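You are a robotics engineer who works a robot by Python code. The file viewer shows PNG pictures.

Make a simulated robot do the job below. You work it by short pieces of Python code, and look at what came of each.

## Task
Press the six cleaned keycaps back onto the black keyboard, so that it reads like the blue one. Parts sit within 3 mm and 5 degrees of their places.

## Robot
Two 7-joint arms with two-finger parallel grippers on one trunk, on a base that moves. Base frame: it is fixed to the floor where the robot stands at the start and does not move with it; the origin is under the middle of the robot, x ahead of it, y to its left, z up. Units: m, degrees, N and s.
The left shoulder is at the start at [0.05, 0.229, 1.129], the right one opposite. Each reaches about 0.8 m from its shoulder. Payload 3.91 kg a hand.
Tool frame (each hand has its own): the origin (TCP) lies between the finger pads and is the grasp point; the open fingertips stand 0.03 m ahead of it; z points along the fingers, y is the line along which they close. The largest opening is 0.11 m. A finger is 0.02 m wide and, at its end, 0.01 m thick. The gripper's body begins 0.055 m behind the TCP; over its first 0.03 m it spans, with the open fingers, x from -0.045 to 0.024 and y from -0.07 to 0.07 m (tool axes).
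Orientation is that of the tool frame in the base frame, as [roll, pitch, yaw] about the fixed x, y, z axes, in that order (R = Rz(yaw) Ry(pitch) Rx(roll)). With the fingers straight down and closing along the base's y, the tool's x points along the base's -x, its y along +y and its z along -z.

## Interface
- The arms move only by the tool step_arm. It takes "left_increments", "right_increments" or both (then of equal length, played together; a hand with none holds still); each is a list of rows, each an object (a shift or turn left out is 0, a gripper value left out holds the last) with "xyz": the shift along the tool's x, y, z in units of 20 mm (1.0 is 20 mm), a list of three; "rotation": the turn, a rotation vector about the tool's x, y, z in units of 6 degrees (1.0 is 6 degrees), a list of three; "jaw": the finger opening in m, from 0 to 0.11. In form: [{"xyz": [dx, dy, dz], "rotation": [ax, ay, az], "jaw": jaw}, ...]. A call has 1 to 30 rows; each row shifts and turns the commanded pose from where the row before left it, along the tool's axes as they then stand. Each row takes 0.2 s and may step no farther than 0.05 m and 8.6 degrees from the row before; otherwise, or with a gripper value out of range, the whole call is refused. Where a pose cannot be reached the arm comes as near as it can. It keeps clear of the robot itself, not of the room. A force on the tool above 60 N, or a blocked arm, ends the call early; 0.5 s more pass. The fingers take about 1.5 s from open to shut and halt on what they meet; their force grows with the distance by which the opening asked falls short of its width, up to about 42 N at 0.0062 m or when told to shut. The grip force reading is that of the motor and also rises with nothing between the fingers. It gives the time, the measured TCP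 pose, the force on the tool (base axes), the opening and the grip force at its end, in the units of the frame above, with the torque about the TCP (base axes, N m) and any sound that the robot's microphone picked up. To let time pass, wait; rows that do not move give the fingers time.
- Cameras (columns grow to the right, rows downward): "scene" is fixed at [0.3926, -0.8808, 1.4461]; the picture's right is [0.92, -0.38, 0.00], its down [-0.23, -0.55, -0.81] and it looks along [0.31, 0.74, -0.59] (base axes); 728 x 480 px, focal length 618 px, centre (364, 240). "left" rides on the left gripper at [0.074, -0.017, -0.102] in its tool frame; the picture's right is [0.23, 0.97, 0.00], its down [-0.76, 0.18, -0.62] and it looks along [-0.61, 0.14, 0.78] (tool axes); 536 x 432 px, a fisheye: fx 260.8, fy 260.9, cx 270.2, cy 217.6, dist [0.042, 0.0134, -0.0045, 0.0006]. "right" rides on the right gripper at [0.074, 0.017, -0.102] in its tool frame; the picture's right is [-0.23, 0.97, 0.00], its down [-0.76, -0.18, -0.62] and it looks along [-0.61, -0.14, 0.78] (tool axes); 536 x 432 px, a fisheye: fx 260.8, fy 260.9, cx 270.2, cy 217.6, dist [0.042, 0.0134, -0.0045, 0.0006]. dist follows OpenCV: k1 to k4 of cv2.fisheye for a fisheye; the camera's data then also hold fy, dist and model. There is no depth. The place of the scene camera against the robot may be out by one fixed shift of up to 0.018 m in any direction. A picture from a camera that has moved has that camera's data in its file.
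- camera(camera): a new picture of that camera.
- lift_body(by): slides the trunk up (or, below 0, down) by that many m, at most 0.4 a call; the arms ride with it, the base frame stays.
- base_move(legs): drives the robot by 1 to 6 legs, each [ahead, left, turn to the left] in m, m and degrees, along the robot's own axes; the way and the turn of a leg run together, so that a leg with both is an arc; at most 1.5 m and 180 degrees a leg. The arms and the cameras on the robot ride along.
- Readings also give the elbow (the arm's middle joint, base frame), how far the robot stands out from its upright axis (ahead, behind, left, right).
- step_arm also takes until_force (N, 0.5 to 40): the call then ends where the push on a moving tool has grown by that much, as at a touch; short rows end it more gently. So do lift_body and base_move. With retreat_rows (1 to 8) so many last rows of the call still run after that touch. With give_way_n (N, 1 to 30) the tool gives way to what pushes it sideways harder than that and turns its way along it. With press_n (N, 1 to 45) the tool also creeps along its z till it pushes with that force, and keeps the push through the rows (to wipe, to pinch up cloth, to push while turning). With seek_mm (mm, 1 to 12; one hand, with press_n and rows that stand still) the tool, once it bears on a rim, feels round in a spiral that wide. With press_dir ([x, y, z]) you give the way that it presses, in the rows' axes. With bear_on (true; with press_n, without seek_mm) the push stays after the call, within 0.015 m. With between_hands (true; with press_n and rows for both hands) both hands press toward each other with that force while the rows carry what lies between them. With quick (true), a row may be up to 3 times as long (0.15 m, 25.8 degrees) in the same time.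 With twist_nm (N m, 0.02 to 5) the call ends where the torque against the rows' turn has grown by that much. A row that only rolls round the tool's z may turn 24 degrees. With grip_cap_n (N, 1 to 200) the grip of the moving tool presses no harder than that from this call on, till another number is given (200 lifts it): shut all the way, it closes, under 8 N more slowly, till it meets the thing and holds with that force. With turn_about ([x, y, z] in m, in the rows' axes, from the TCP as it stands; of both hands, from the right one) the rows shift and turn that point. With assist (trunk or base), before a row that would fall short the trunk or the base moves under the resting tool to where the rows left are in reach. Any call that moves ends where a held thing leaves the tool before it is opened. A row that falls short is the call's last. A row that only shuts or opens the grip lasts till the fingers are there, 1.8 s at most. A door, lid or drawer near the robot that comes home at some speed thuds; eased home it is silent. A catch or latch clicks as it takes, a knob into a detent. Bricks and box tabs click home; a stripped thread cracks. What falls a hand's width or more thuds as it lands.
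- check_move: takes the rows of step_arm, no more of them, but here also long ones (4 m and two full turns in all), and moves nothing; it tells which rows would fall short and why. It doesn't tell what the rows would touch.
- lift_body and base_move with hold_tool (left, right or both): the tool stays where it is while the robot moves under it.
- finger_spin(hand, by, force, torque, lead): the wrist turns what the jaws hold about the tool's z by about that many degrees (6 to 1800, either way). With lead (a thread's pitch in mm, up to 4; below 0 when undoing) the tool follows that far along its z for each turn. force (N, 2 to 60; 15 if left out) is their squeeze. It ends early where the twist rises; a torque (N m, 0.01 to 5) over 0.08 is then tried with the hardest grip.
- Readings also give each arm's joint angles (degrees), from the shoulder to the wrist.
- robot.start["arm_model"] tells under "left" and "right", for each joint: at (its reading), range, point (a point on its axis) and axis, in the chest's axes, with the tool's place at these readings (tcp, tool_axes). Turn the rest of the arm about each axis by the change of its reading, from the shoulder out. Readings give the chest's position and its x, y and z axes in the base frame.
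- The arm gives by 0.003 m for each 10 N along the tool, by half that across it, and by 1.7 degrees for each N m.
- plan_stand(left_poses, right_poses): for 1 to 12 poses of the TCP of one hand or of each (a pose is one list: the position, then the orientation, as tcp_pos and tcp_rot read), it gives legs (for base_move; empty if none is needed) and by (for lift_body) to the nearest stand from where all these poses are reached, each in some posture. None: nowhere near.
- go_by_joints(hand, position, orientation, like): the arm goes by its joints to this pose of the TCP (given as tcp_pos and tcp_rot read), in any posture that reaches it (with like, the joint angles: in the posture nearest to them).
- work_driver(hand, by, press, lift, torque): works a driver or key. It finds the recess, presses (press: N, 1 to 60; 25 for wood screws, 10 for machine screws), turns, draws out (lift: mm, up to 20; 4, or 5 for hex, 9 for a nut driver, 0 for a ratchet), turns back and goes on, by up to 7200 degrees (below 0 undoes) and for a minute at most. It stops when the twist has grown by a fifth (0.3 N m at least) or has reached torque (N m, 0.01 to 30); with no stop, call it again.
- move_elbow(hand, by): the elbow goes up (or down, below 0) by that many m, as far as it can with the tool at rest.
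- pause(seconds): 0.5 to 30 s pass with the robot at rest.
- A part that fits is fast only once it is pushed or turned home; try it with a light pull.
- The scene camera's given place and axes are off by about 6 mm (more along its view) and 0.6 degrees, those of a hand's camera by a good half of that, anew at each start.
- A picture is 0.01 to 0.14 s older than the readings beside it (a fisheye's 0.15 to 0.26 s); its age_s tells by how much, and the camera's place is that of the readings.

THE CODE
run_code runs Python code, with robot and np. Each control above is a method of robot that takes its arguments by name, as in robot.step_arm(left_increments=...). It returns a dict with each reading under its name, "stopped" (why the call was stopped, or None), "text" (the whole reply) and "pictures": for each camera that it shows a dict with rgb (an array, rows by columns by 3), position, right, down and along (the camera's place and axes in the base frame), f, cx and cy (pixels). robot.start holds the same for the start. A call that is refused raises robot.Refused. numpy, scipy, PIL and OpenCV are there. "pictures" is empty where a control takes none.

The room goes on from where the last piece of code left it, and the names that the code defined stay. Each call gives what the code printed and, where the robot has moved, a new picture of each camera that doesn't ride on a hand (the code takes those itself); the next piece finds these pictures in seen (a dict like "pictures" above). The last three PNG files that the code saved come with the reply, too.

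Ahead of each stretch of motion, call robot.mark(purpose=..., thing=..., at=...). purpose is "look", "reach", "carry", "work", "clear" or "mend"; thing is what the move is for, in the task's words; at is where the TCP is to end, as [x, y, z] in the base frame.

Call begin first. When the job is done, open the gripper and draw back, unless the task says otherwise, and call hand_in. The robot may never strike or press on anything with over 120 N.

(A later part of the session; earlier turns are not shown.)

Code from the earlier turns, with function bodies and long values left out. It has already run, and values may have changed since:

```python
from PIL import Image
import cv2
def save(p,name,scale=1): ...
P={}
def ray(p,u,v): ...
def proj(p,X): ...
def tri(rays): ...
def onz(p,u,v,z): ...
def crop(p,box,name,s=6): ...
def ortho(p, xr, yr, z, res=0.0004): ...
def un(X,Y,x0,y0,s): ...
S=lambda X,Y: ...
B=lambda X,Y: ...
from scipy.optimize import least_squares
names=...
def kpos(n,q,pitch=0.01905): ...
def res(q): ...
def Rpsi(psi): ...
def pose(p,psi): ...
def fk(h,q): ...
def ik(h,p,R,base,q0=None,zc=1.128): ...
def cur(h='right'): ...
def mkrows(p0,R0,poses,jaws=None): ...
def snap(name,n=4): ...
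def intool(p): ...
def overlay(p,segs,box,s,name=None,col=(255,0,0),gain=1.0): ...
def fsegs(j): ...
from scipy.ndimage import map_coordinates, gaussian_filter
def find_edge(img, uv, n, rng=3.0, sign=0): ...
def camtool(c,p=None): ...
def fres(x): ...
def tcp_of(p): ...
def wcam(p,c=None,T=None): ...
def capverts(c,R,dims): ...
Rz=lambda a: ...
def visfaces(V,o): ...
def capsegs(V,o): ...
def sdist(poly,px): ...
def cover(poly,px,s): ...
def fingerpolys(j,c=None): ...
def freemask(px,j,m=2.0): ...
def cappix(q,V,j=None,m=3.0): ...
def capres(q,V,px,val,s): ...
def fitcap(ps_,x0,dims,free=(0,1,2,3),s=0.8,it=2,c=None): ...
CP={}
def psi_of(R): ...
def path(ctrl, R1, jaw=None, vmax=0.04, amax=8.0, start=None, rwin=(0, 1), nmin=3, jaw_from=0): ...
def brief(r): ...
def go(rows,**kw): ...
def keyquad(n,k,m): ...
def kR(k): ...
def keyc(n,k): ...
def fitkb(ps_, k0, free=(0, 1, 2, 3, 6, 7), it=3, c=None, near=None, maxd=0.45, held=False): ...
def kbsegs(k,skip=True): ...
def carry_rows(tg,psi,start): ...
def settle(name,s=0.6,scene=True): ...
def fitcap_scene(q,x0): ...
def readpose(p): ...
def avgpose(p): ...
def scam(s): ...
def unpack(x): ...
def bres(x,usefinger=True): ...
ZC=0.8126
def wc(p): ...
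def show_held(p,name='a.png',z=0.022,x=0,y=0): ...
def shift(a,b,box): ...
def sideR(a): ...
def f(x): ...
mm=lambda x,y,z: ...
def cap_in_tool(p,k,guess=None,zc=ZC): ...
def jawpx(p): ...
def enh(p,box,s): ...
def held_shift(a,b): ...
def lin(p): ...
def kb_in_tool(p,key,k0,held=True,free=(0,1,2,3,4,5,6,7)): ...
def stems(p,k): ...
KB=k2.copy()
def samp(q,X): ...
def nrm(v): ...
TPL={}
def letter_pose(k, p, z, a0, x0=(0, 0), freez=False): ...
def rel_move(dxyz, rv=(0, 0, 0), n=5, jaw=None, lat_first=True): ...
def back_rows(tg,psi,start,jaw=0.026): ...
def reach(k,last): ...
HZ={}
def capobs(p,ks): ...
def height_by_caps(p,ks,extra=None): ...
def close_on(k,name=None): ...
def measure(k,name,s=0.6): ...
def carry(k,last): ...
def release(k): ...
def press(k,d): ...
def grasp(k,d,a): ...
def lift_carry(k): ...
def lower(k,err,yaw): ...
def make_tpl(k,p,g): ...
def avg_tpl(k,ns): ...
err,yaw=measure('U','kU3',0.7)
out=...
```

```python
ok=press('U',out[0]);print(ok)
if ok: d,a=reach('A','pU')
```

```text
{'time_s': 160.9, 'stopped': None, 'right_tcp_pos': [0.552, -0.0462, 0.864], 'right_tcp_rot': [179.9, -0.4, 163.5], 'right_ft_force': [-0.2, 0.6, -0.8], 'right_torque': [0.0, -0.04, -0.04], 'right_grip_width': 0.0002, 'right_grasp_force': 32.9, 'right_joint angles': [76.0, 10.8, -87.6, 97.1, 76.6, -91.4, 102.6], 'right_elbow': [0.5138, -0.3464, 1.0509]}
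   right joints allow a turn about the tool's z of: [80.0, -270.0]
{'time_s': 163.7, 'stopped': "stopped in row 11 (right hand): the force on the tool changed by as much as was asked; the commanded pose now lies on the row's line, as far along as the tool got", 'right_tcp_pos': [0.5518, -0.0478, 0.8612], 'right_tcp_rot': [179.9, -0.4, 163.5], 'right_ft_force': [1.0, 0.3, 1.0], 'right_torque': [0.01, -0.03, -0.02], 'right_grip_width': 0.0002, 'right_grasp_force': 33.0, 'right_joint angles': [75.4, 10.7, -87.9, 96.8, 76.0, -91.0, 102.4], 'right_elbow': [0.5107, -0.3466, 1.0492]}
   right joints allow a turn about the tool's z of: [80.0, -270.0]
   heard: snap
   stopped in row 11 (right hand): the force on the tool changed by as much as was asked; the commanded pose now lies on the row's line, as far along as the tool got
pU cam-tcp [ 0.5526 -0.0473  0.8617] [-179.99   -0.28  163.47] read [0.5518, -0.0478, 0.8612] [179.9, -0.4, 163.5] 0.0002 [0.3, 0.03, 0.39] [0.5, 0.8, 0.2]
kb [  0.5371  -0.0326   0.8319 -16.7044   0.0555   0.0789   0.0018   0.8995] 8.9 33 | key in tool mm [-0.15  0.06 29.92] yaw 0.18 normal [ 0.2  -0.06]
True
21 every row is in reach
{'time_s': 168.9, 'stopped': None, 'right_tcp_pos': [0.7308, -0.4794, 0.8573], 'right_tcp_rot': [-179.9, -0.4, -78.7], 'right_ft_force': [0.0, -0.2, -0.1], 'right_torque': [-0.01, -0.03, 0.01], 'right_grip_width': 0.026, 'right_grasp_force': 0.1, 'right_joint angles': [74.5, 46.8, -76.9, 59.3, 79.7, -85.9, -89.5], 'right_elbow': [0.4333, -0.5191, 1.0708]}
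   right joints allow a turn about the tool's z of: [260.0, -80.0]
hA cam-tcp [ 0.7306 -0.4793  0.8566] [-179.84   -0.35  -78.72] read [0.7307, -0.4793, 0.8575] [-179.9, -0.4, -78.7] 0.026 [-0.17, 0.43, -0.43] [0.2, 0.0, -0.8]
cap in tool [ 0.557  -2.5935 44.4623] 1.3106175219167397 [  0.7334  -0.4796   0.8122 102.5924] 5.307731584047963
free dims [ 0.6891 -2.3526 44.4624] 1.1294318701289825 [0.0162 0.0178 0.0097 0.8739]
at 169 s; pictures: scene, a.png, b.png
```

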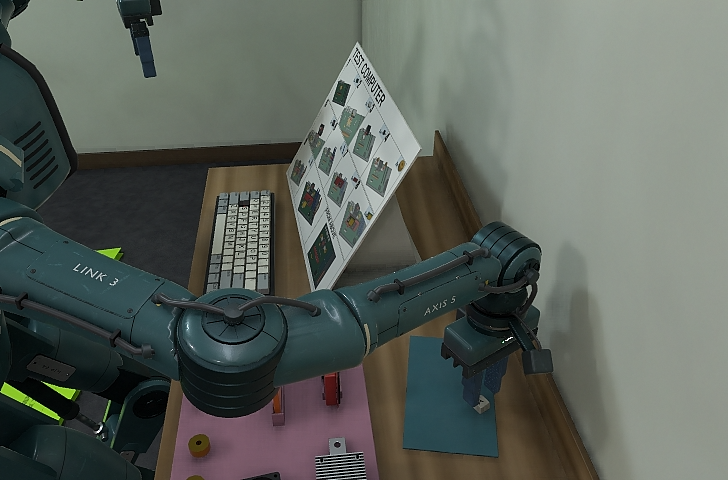

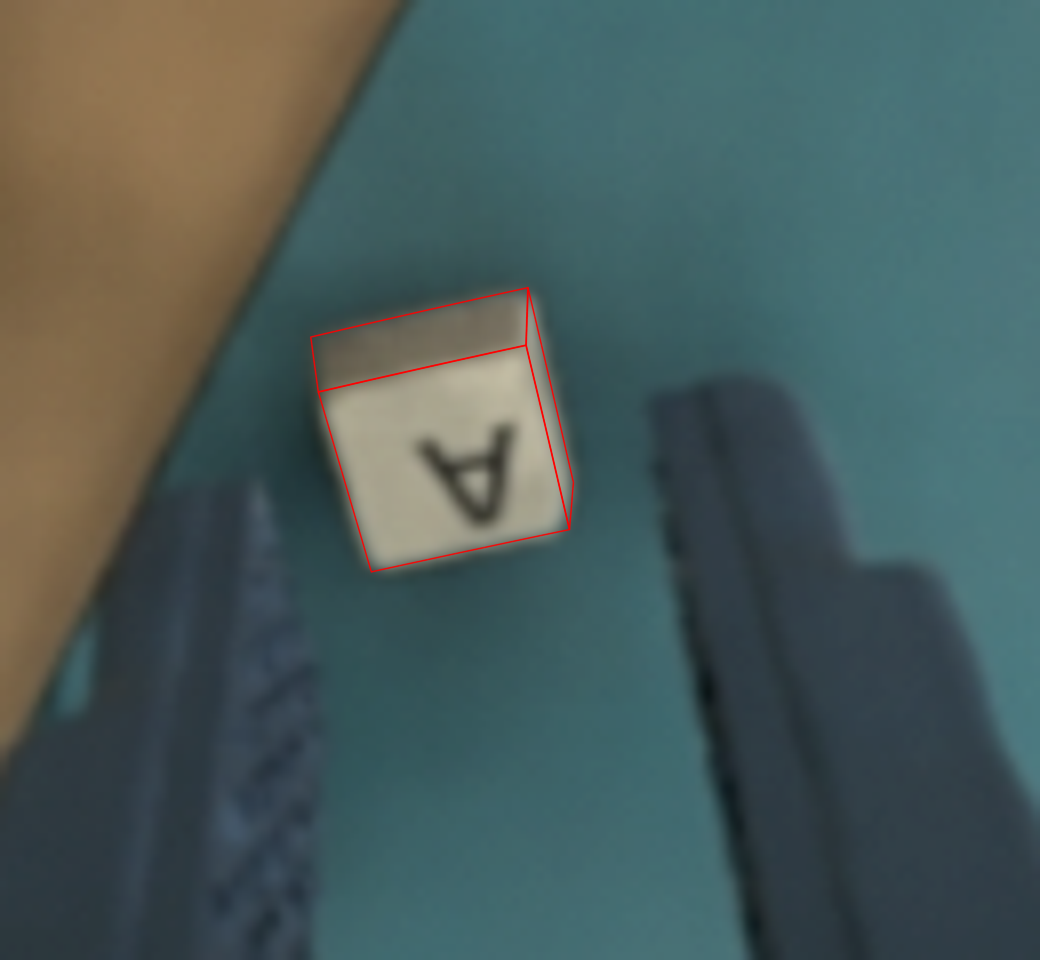

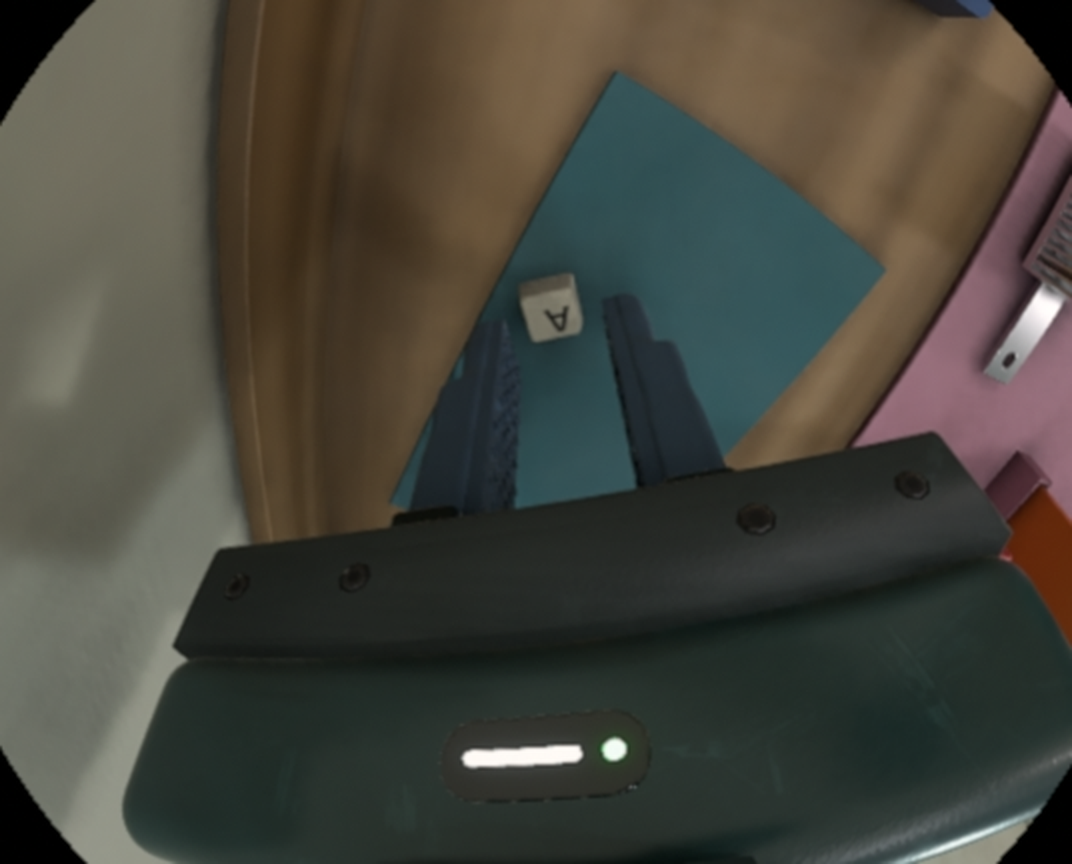

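```python
CP['A'][:4]=[0.7326,-0.4796,ZC,102.2]
avg_tpl('A',['hA','hU','hK','hR']);print(letter_pose('A',P['hA'],d[2],0))
grasp('A',d,a)
```

```text
(array([ 0.22, -2.31,  0.5 ]), np.float64(0.994))
{'time_s': 171.1, 'stopped': None, 'right_tcp_pos': [0.7318, -0.4797, 0.8346], 'right_tcp_rot': [-179.9, -0.3, -77.5], 'right_ft_force': [-0.4, -1.0, 0.4], 'right_torque': [-0.01, 0.02, 0.0], 'right_grip_width': 0.0262, 'right_grasp_force': 0.2, 'right_joint angles': [73.2, 45.3, -79.1, 56.1, 80.5, -82.5, -91.9], 'right_elbow': [0.4357, -0.5151, 1.0656]}
   right joints allow a turn about the tool's z of: [260.0, -80.0]
gA cam-tcp [ 0.7319 -0.4807  0.8333] [-179.9    -0.4   -77.56] read [0.7319, -0.4795, 0.8346] [-179.9, -0.4, -77.5] 0.0257 [-0.16, 0.17, -0.13] [-0.4, 0.2, -0.7]
z 0.02135687970212241 (array([-1.74,  0.11, -0.37]), np.float64(0.994)) (array([-1.27,  0.16, -0.36, -0.77]), np.float64(0.994))
{'time_s': 172.2, 'stopped': None, 'right_tcp_pos': [0.732, -0.4794, 0.8346], 'right_tcp_rot': [-179.9, -0.4, -77.5], 'right_ft_force': [-0.3, -0.3, 2.5], 'right_torque': [0.01, -0.01, 0.04], 'right_grip_width': 0.0179, 'right_grasp_force': 9.2, 'right_joint angles': [73.2, 45.2, -79.0, 56.1, 80.5, -82.4, -91.9], 'right_elbow': [0.4357, -0.5151, 1.0656]}
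   right_mean force: [0.02, 0.35, 0.76]
   right joints allow a turn about the tool's z of: [260.0, -80.0]
cA cam-tcp [ 0.7323 -0.481   0.8345] [-179.92   -0.36  -77.53] read [0.7328, -0.4807, 0.8356] [-179.9, -0.4, -77.5] 0.0175 [-0.05, -0.14, 3.15] [-1.1, -1.6, 4.5]
11.5 (array([-0.46, -0.04, -0.04]), np.float64(0.98))
at 173 s; pictures: scene, a.png
```

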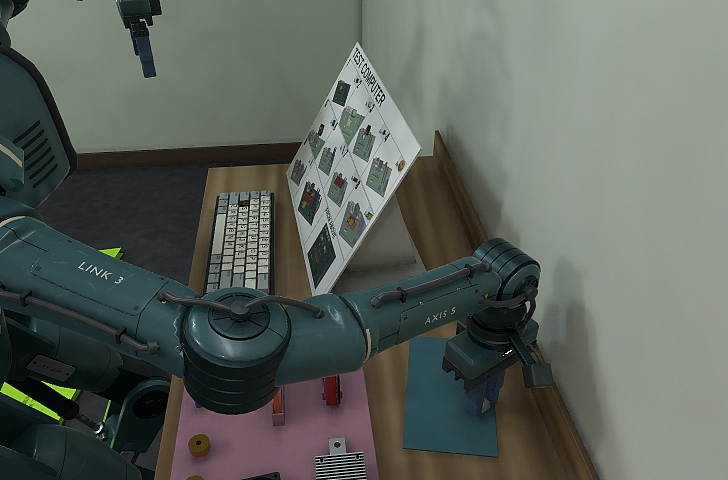

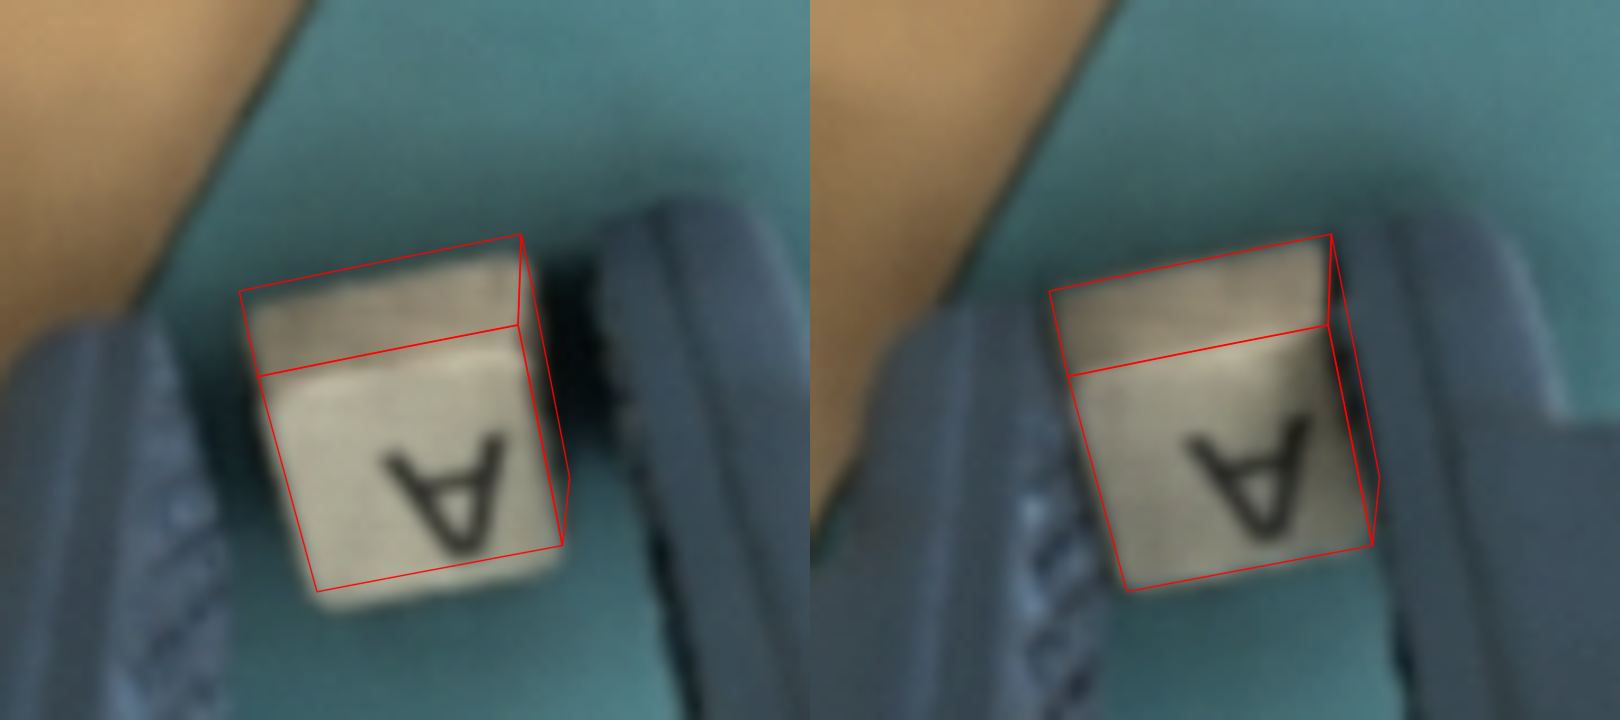

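```python
def plane_motion(p0,p1,z=0.802):
    t,R=avgpose(p0);q0=wcam(p0,None,(t,R))
    px=np.stack(np.meshgrid(np.arange(185,480,2),np.arange(10,240,2)),-1).reshape(-1,2).astype(float)
    px=px[freemask(px,p0['jaw'],12)&freemask(px,p1['jaw'],12)&(np.hypot(px[:,0]-280,px[:,1]-175)>45)]
    X=np.array([onz(q0,u,v,z) for u,v in px])
    f_=lambda p:gaussian_filter(np.log((p['rgb'][...,0]+5.)/(p['rgb'][...,2]+5.)),1.2)
    I0,I1=f_(p0),f_(p1);v0=map_coordinates(I0,[px[:,1],px[:,0]],order=1)
    def f(x):
        uv=proj(wcam(p1,None,(t+R@x[:3]*1e-3,R@Rz(x[3]))),X);return map_coordinates(I1,[uv[:,1],uv[:,0]],order=1)-v0+x[4]
    return least_squares(f,np.zeros(5)+1e-3,diff_step=None,loss='soft_l1',f_scale=0.03).x
for k in 'ARUGK': print(k,plane_motion(P['g'+k],P['c'+k]),avgpose(P['g'+k])[0][2].round(4),avgpose(P['c'+k])[0][2].round(4))
print('E4',plane_motion(P['g4'],P['c4']),'g5->g4',plane_motion(P['g5'],P['g4']))
```

```text
A [-0.2214 -0.2055 -1.6103 -0.0107 -0.0009] 0.834 0.835
R [-0.2477 -0.0632 -1.9154  0.0034 -0.    ] 0.8324 0.8342
U [-0.1325 -0.1137 -1.2273  0.477  -0.001 ] 0.8322 0.8337
G [ 0.0415 -0.1587 -0.4947  0.008  -0.0018] 0.8321 0.8326
K [ 0.3013  0.8272 -0.2661  0.0688  0.001 ] 0.8325 0.833
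E4 [ 0.6878 -1.257  -0.6567 -0.0255 -0.001 ] g5->g4 [ 0.4076  1.7771 -1.4841  0.0452  0.0012]
at 173 s; pictures: none, as the robot has not moved
```

```python
robot.mark(purpose='mend',thing='keycap A',at=[0.7318,-0.478,0.8327])
go([{'xyz':mm(0,0,-1.2)},{},{'jaw':0.024}])
go([{'xyz':mm(-1.2,0.2,0.5)},{'xyz':mm(-1.0,0.1,0.8)},{'xyz':mm(0,0,0.7)},{'xyz':mm(0,0,0.6)}],until_force=3)
close_on('A');print(plane_motion(P['gA'],P['cA']))
```

```text
{'time_s': 173.5, 'stopped': None, 'right_tcp_pos': [0.7321, -0.4802, 0.8338], 'right_tcp_rot': [-179.9, -0.4, -77.5], 'right_ft_force': [0.2, 0.2, -0.9], 'right_torque': [-0.03, -0.02, 0.01], 'right_grip_width': 0.0244, 'right_grasp_force': 0.0, 'right_joint angles': [73.2, 45.4, -79.0, 56.3, 80.5, -82.5, -91.9], 'right_elbow': [0.4346, -0.5159, 1.0644]}
   right_mean force: [0.49, 0.0, 0.88]
   right joints allow a turn about the tool's z of: [260.0, -80.0]
{'time_s': 174.8, 'stopped': "stopped in row 4 (right hand): the force on the tool changed by as much as was asked; the commanded pose now lies on the row's line, as far along as the tool got", 'right_tcp_pos': [0.7323, -0.478, 0.8339], 'right_tcp_rot': [-179.9, -0.4, -77.4], 'right_ft_force': [0.5, 0.0, -0.3], 'right_torque': [-0.04, 0.02, 0.0], 'right_grip_width': 0.0244, 'right_grasp_force': 0.0, 'right_joint angles': [73.1, 45.4, -78.9, 56.8, 80.3, -82.5, -91.4], 'right_elbow': [0.4346, -0.5159, 1.0644]}
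   right joints allow a turn about the tool's z of: [260.0, -80.0]
   stopped in row 4 (right hand): the force on the tool changed by as much as was asked; the commanded pose now lies on the row's line, as far along as the tool got
gA cam-tcp [ 0.7314 -0.4777  0.8328] [-179.86   -0.35  -77.57] read [0.7305, -0.4775, 0.8335] [-179.9, -0.4, -77.5] 0.0244 [0.24, 0.26, 0.41] [0.3, 0.1, 0.1]
z 0.02054703426315485 (array([ 0.67, -0.81, -0.18]), np.float64(0.99)) (array([ 0.88, -0.78, -0.18, -0.34]), np.float64(0.99))
{'time_s': 176.1, 'stopped': None, 'right_tcp_pos': [0.7319, -0.4789, 0.8335], 'right_tcp_rot': [-179.8, -0.4, -77.5], 'right_ft_force': [1.1, 0.6, 3.1], 'right_torque': [0.01, -0.02, 0.0], 'right_grip_width': 0.0175, 'right_grasp_force': 9.3, 'right_joint angles': [73.1, 45.7, -78.8, 57.4, 80.3, -82.6, -91.1], 'right_elbow': [0.4339, -0.5175, 1.0627]}
   right_mean force: [-0.11, 0.13, 0.62]
   right joints allow a turn about the tool's z of: [260.0, -80.0]
cA cam-tcp [ 0.7319 -0.4776  0.8349] [-179.72   -0.44  -77.54] read [0.7319, -0.4789, 0.8335] [-179.8, -0.4, -77.5] 0.0174 [0.32, 0.26, 2.12] [0.9, -0.4, 2.4]
12.1 (array([ 2.04,  0.02, -0.45]), np.float64(0.975))
[-0.7319  0.5448 -1.0576  0.0172 -0.0009]
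at 177 s; pictures: scene, a.png
```

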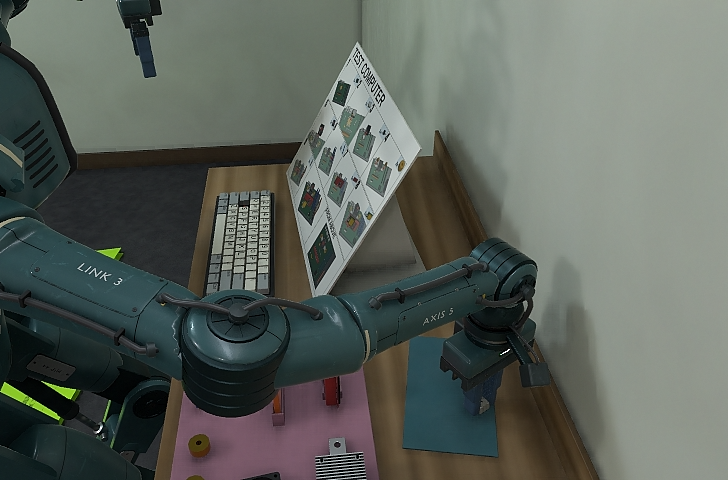

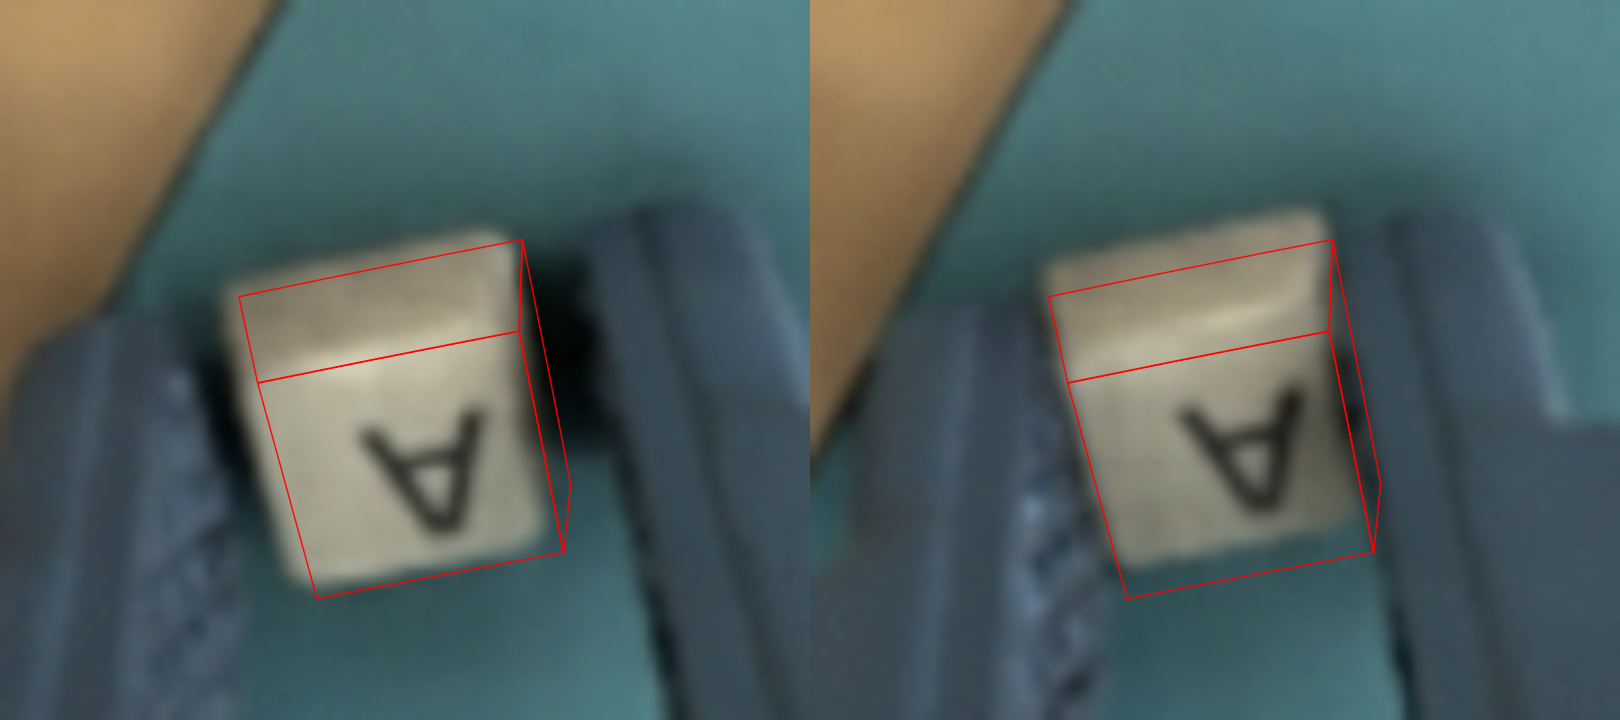

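```python
k='A';HZ[k]=0.0214
robot.mark(purpose='carry',thing='keycap A',at=(keyc(k,KB)+[0,0,0.0305]).tolist())
lift=(1,1.5,2.5,4,5.5);t,R=avgpose(P['cA']);tg=keyc(k,KB)+[0.0014,0,0.043]
rw=[{'xyz':mm(0,0,-d_)} for d_ in lift]+carry_rows(tg,KB[3],(t-R[:,2]*sum(lift)*1e-3,R))
c=robot.check_move(right_increments=rw)['text'];print(len(rw),c);assert 'every row' in c
go(rw);err,yaw=measure('A','kA')
```

```text
27 every row is in reach
{'time_s': 182.4, 'stopped': None, 'right_tcp_pos': [0.5636, 0.0629, 0.8741], 'right_tcp_rot': [179.8, -0.3, 163.6], 'right_ft_force': [0.6, -0.4, -0.5], 'right_torque': [-0.02, -0.01, -0.04], 'right_grip_width': 0.0174, 'right_grasp_force': 12.0, 'right_joint angles': [78.6, -10.0, -88.9, 72.7, 78.6, -89.3, 99.3], 'right_elbow': [0.5103, -0.2357, 1.0705]}
   right joints allow a turn about the tool's z of: [70.0, -270.0]
kA cam-tcp [0.5642 0.0619 0.8736] [179.63  -0.24 163.6 ] read [0.5638, 0.0626, 0.8742] [179.7, -0.2, 163.6] 0.0174 [-0.17, -0.16, -0.37] [0.1, -0.6, 0.4]
kb [  0.5358  -0.033    0.831  -16.4714   0.4347  -0.2841   0.0018   0.9233] 12.1 18 | key in tool mm [ 0.18  0.69 41.83] yaw 0.07 normal [ 0.53 -0.07]
cap [ 1.4  -0.09  0.11] 0.991 => to go mm [-1.22  0.78 11.58] yaw 0.07
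at 183 s; pictures: scene, b.png
```

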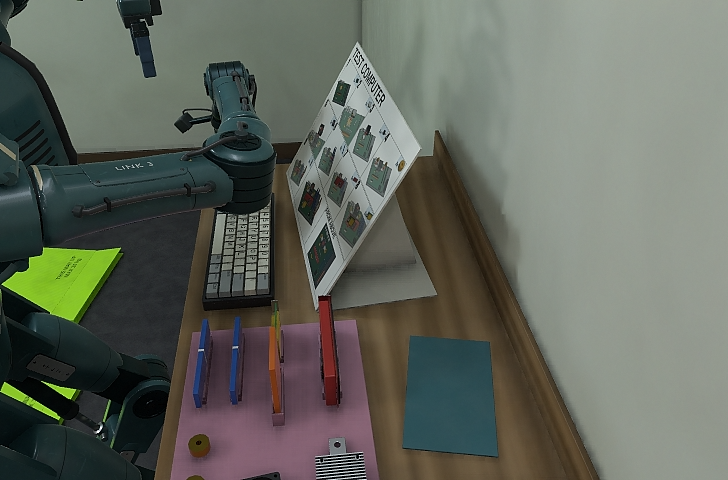

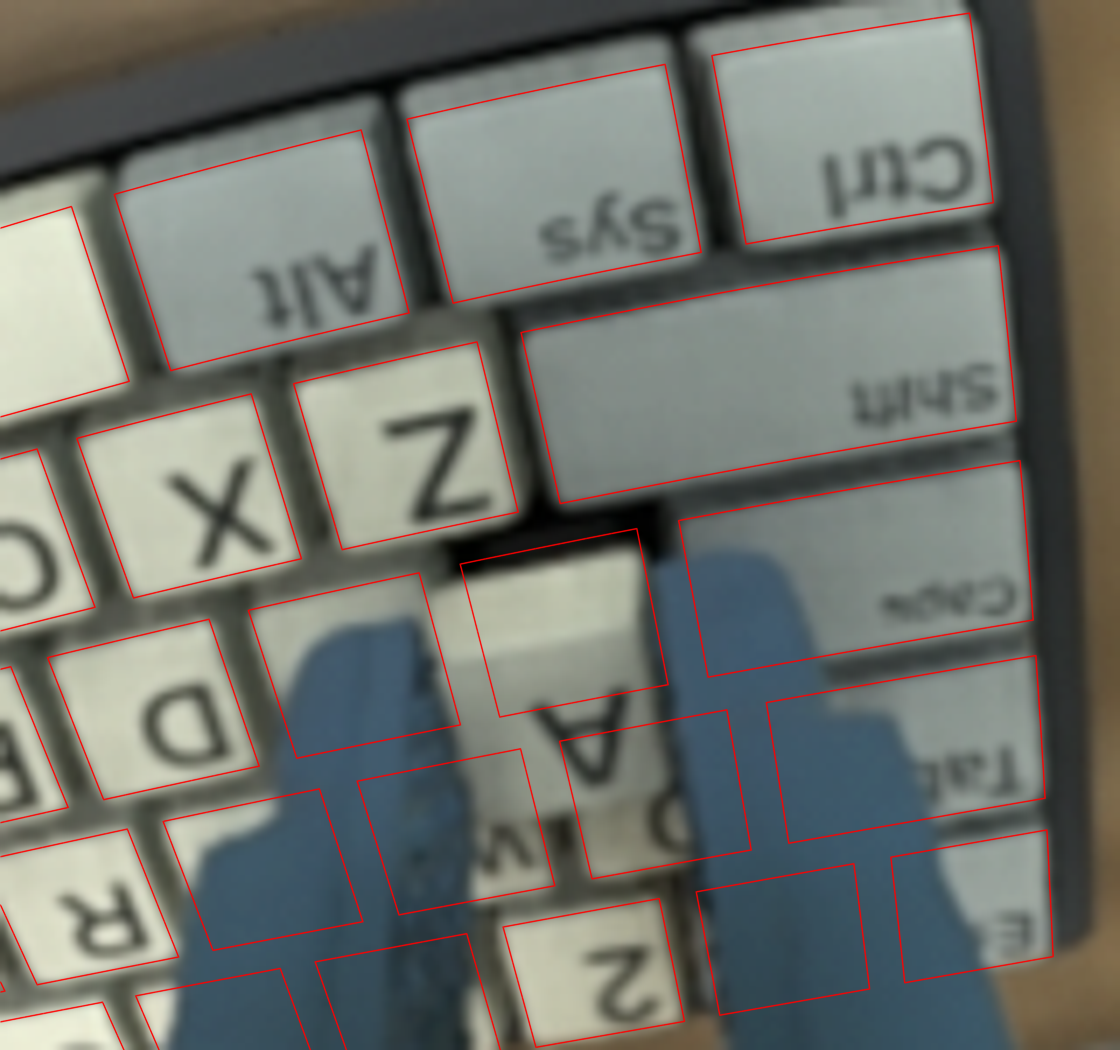

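```python
MISS={'A','lctrl','lwin','lalt'}
kb,d_,yaw,Rt=kb_in_tool(P['kA'],'A',KB);err=np.r_[d_[:2]*1e3-[1.45,-0.3],d_[2]*1e3-30.25];print(err)
err,yaw,out=lower('A',err,yaw)
```

```text
kb [  0.5358  -0.0331   0.8308 -16.5959   0.2536  -0.2031   0.0018   0.891 ] 9.3 17 | key in tool mm [-0.14  0.55 42.33] yaw 0.2 normal [0.45 0.12]
[-1.5892  0.8542 12.0759]
{'time_s': 184.4, 'stopped': None, 'right_tcp_pos': [0.5664, 0.061, 0.8633], 'right_tcp_rot': [179.8, -0.2, 163.1], 'right_ft_force': [-0.1, -1.4, 0.3], 'right_torque': [0.0, -0.03, -0.02], 'right_grip_width': 0.0174, 'right_grasp_force': 12.2, 'right_joint angles': [77.7, -10.2, -89.5, 71.8, 77.8, -88.5, 99.2], 'right_elbow': [0.5055, -0.2318, 1.0646]}
   right joints allow a turn about the tool's z of: [70.0, -270.0]
kA2 cam-tcp [0.5674 0.0614 0.8645] [179.75  -0.15 163.13] read [0.5664, 0.061, 0.8633] [179.7, -0.2, 163.1] 0.0174 [-0.14, 0.22, -0.04] [-0.1, 0.4, -0.2]
kb [  0.5372  -0.0338   0.8316 -16.508    0.1794  -0.3806   0.0018   0.9119] 8.9 17 | key in tool mm [ 1.84  0.01 32.6 ] yaw -0.37 normal [0.53 0.07]
cap [ 1.4  -0.09  0.18] 0.991 => to go mm [0.44 0.1  2.35] yaw -0.37
at 185 s; pictures: scene, b.png
```

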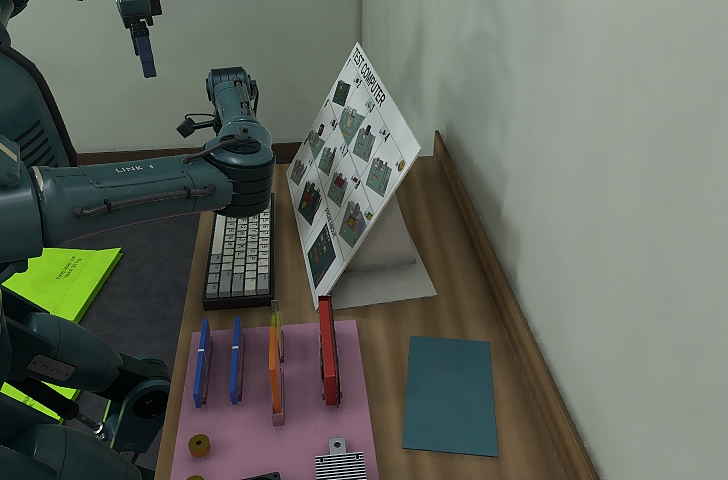

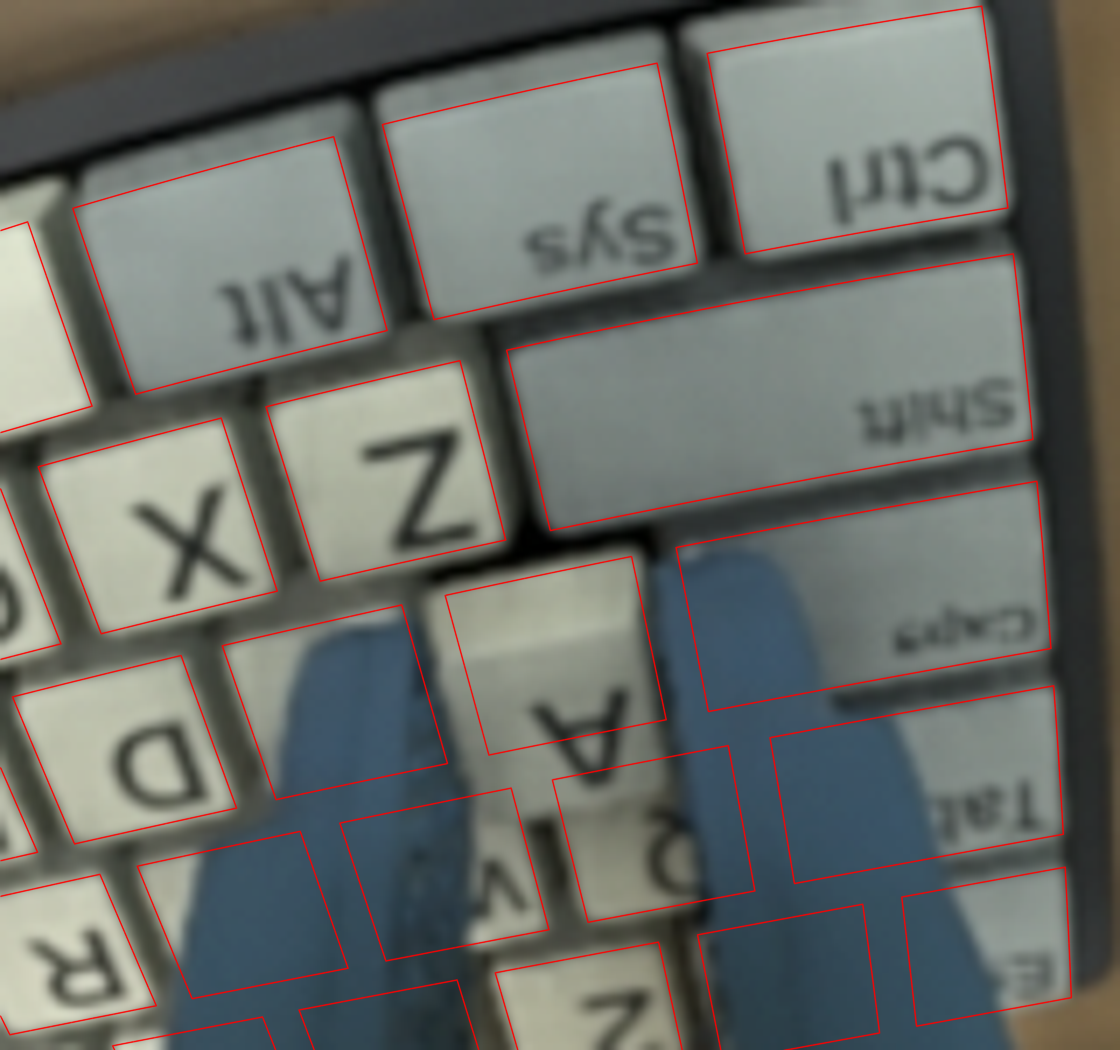

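```python
out=release('A')
```

```text
{'time_s': 185.8, 'stopped': None, 'right_tcp_pos': [0.5664, 0.061, 0.8634], 'right_tcp_rot': [179.7, -0.2, 163.1], 'right_ft_force': [0.2, 0.2, -0.6], 'right_torque': [0.03, 0.03, 0.0], 'right_grip_width': 0.0215, 'right_grasp_force': 0.1, 'right_joint angles': [77.7, -10.2, -89.5, 71.8, 77.8, -88.5, 99.2], 'right_elbow': [0.5055, -0.2318, 1.0646]}
   right_mean force: [0.1, 0.1, -0.02]
   right joints allow a turn about the tool's z of: [70.0, -270.0]
rA cam-tcp [0.5674 0.0613 0.8645] [179.75  -0.15 163.13] read [0.5664, 0.061, 0.8633] [179.7, -0.2, 163.1] 0.0215 [0.2, 0.37, 0.01] [-0.1, -0.7, -0.3]
kb [  0.5372  -0.0339   0.8316 -16.5128   0.1459  -0.3082   0.0018   0.9063] 9.4 17 | key in tool mm [ 1.84  0.01 32.7 ] yaw -0.36 normal [0.45 0.1 ]
if 2.6 mm proud: off by [-0.0226  0.6329] 0.21 0.989 (array([0.49, 0.5 , 0.2 , 2.46]), np.float64(0.991))
at 186 s; pictures: scene, a.png
```

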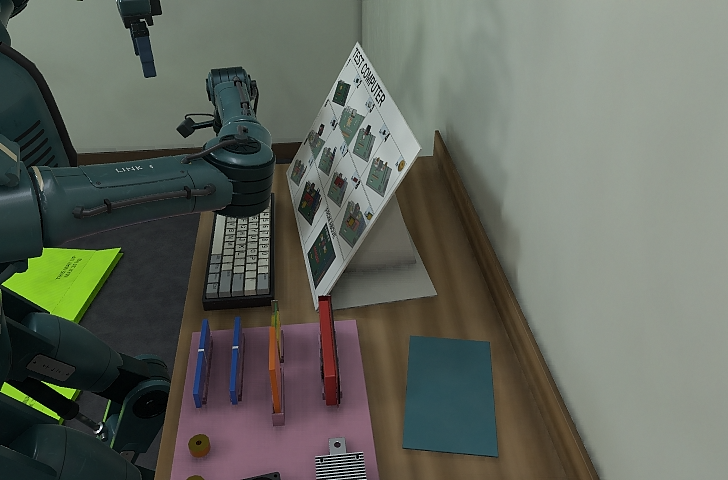

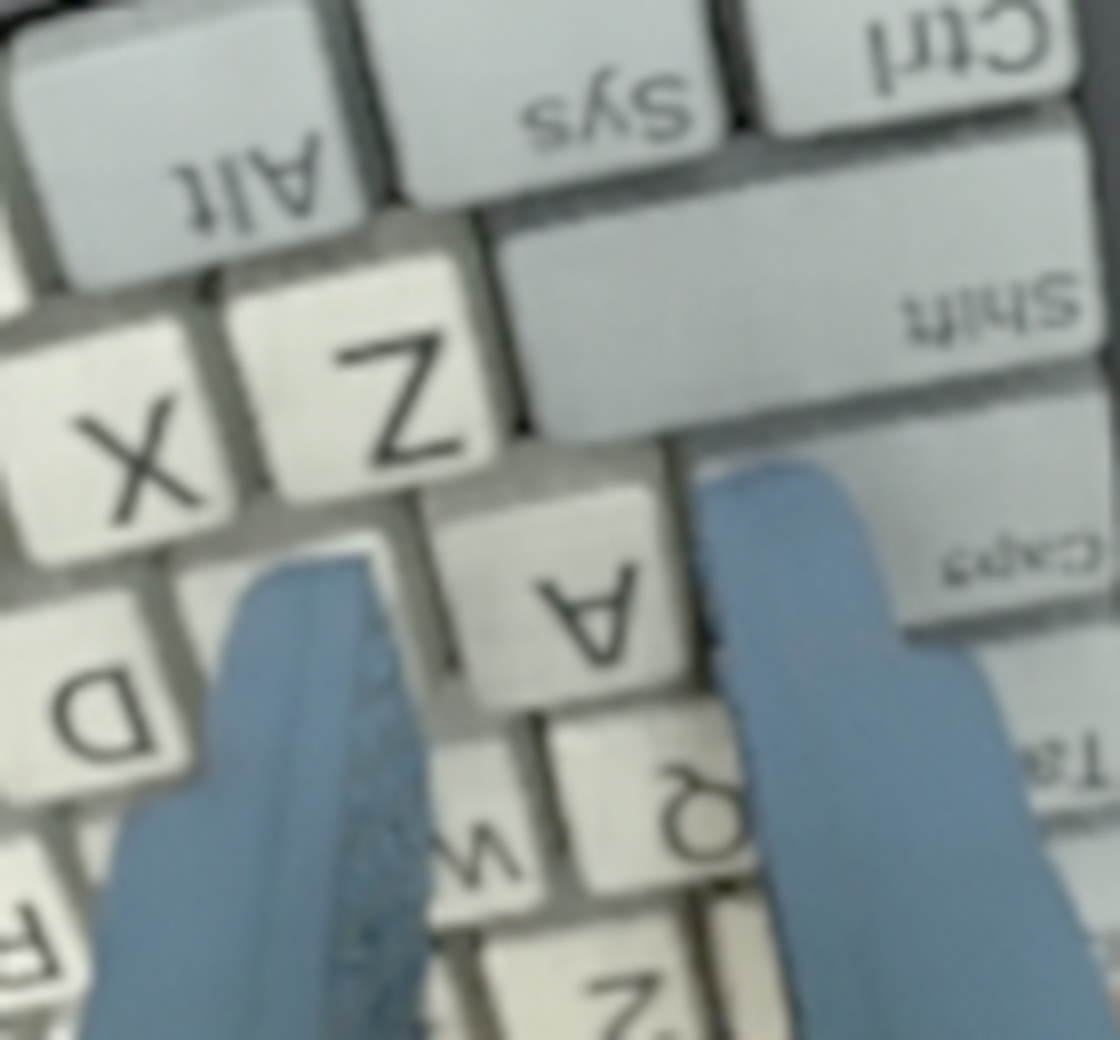

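```python
ok=press('A',out[0]);print(ok)
if ok:
    t,R=avgpose(P['pA']);tg=[0.515,0.0,0.965]
    robot.mark(purpose='clear',thing='black keyboard',at=tg)
    go(path([[t[0],t[1],0.94],tg],Rpsi(KB[3]),start=(t,R),vmax=0.022,jaw=0.11,jaw_from=2))
    p=settle('end',1.0);MISS=set('ERUAGK')|set(names[4])
    kb,e,n=fitkb([lin(p)],KB,free=range(8),it=4);print(kb,e,n)
    def check_key(p,n,kb):
        q=wcam(lin(p));g=q['rgb'].mean(2);uv=proj(q,keyquad(n,kb,0));lo=uv.min(0).astype(int);hi=uv.max(0).astype(int)+2
        px=np.stack(np.meshgrid(np.arange(lo[0],hi[0]),np.arange(lo[1],hi[1])),-1).reshape(-1,2);inner=sdist(proj(q,keyquad(n,kb,kb[6])),px).min(1)
        ok=(sdist(uv,px).min(1)>0)&(inner<1.5);px=px[ok];val=g[px[:,1],px[:,0]];c=keyc(n,kb);Q=keyquad(n,kb,kb[6])-c
        def f(y):
            cv_=cover(proj(q,Q@Rz(y[2]).T+c+[y[0]*1e-3,y[1]*1e-3,0]),px.astype(float),kb[7]);cv_-=cv_.mean();vv=val-val.mean();return cv_*(cv_@vv)/(cv_@cv_)-vv
        return least_squares(f,np.zeros(3)).x.round(2)
    for n in 'ERUAGKTHS': print(n,check_key(p,n,kb))
    aa,ll=np.meshgrid(np.arange(0.06,-0.06,-0.00022),np.arange(0.155,-0.155,-0.00022),indexing='ij')
    uv=proj(wcam(p),np.c_[aa.ravel(),ll.ravel(),np.zeros(aa.size)]@kR(kb).T+kb[:3]).reshape(*aa.shape,2).astype(np.float32)
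    save(p,'b.png',2);Image.fromarray(cv2.remap(p['rgb'],uv[...,0],uv[...,1],cv2.INTER_CUBIC)).save('c.png')
```

```text
{'time_s': 187.6, 'stopped': None, 'right_tcp_pos': [0.5657, 0.0633, 0.8657], 'right_tcp_rot': [179.7, -0.2, 163.1], 'right_ft_force': [0.4, 0.4, 0.1], 'right_torque': [0.0, 0.0, 0.0], 'right_grip_width': 0.0, 'right_grasp_force': 28.6, 'right_joint angles': [77.9, -10.2, -89.3, 72.2, 77.9, -88.8, 99.6], 'right_elbow': [0.5072, -0.2339, 1.0662]}
   right joints allow a turn about the tool's z of: [70.0, -270.0]
{'time_s': 190.6, 'stopped': "stopped in row 12 (right hand): the force on the tool changed by as much as was asked; the commanded pose now lies on the row's line, as far along as the tool got", 'right_tcp_pos': [0.5639, 0.0625, 0.861], 'right_tcp_rot': [179.7, -0.2, 163.1], 'right_ft_force': [-0.5, 0.5, 0.5], 'right_torque': [-0.02, -0.01, 0.03], 'right_grip_width': 0.0, 'right_grasp_force': 29.2, 'right_joint angles': [77.3, -10.3, -89.5, 71.9, 77.4, -88.5, 99.4], 'right_elbow': [0.5062, -0.2331, 1.062]}
   right joints allow a turn about the tool's z of: [70.0, -270.0]
   heard: snap
   stopped in row 12 (right hand): the force on the tool changed by as much as was asked; the commanded pose now lies on the row's line, as far along as the tool got
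pA cam-tcp [0.565  0.0629 0.861 ] [179.79  -0.26 163.05] read [0.5639, 0.0625, 0.861] [179.7, -0.2, 163.1] 0.0 [-0.11, 0.1, 0.37] [0.4, -0.7, 0.4]
kb [  0.5366  -0.0332   0.8308 -16.6256   0.1268  -0.1959   0.0018   0.8972] 9.6 20 | key in tool mm [-0.44 -0.38 29.97] yaw -0.32 normal [0.46 0.09]
True
{'time_s': 193.3, 'stopped': None, 'right_tcp_pos': [0.514, 0.0011, 0.9644], 'right_tcp_rot': [-179.9, 0.0, 163.1], 'right_ft_force': [0.4, -0.2, 0.6], 'right_torque': [-0.03, -0.01, 0.02], 'right_grip_width': 0.1102, 'right_grasp_force': 0.1, 'right_joint angles': [84.9, 1.2, -80.7, 96.8, 86.1, -99.8, 112.0], 'right_elbow': [0.5228, -0.2945, 1.108]}
   right joints allow a turn about the tool's z of: [60.0, -280.0]
end cam-tcp [0.5138 0.0012 0.9631] [-179.73   -0.09  163.04] read [0.5143, 0.0013, 0.9641] [-179.8, -0.1, 163.1] 0.1102 [0.01, -0.03, -0.1] [-1.0, 0.6, 0.5]
[  0.5337  -0.0338   0.831  -16.7835  -0.0888   0.4163   0.0018   0.8573] 10.920884475349414 41
E [ 0.05 -0.05 -0.31]
R [ 0.05 -0.03  0.45]
U [0.08 0.01 0.84]
A [ 0.02 -0.07 -0.02]
G [ 0.19 -0.03 -0.46]
K [ 0.2  -0.03 -0.68]
T [-0.23  0.05  1.13]
H [-0.   -0.01 -0.28]
S [ 0.04 -0.02 -0.16]
at 194 s; pictures: scene, a.png, b.png, c.png
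```

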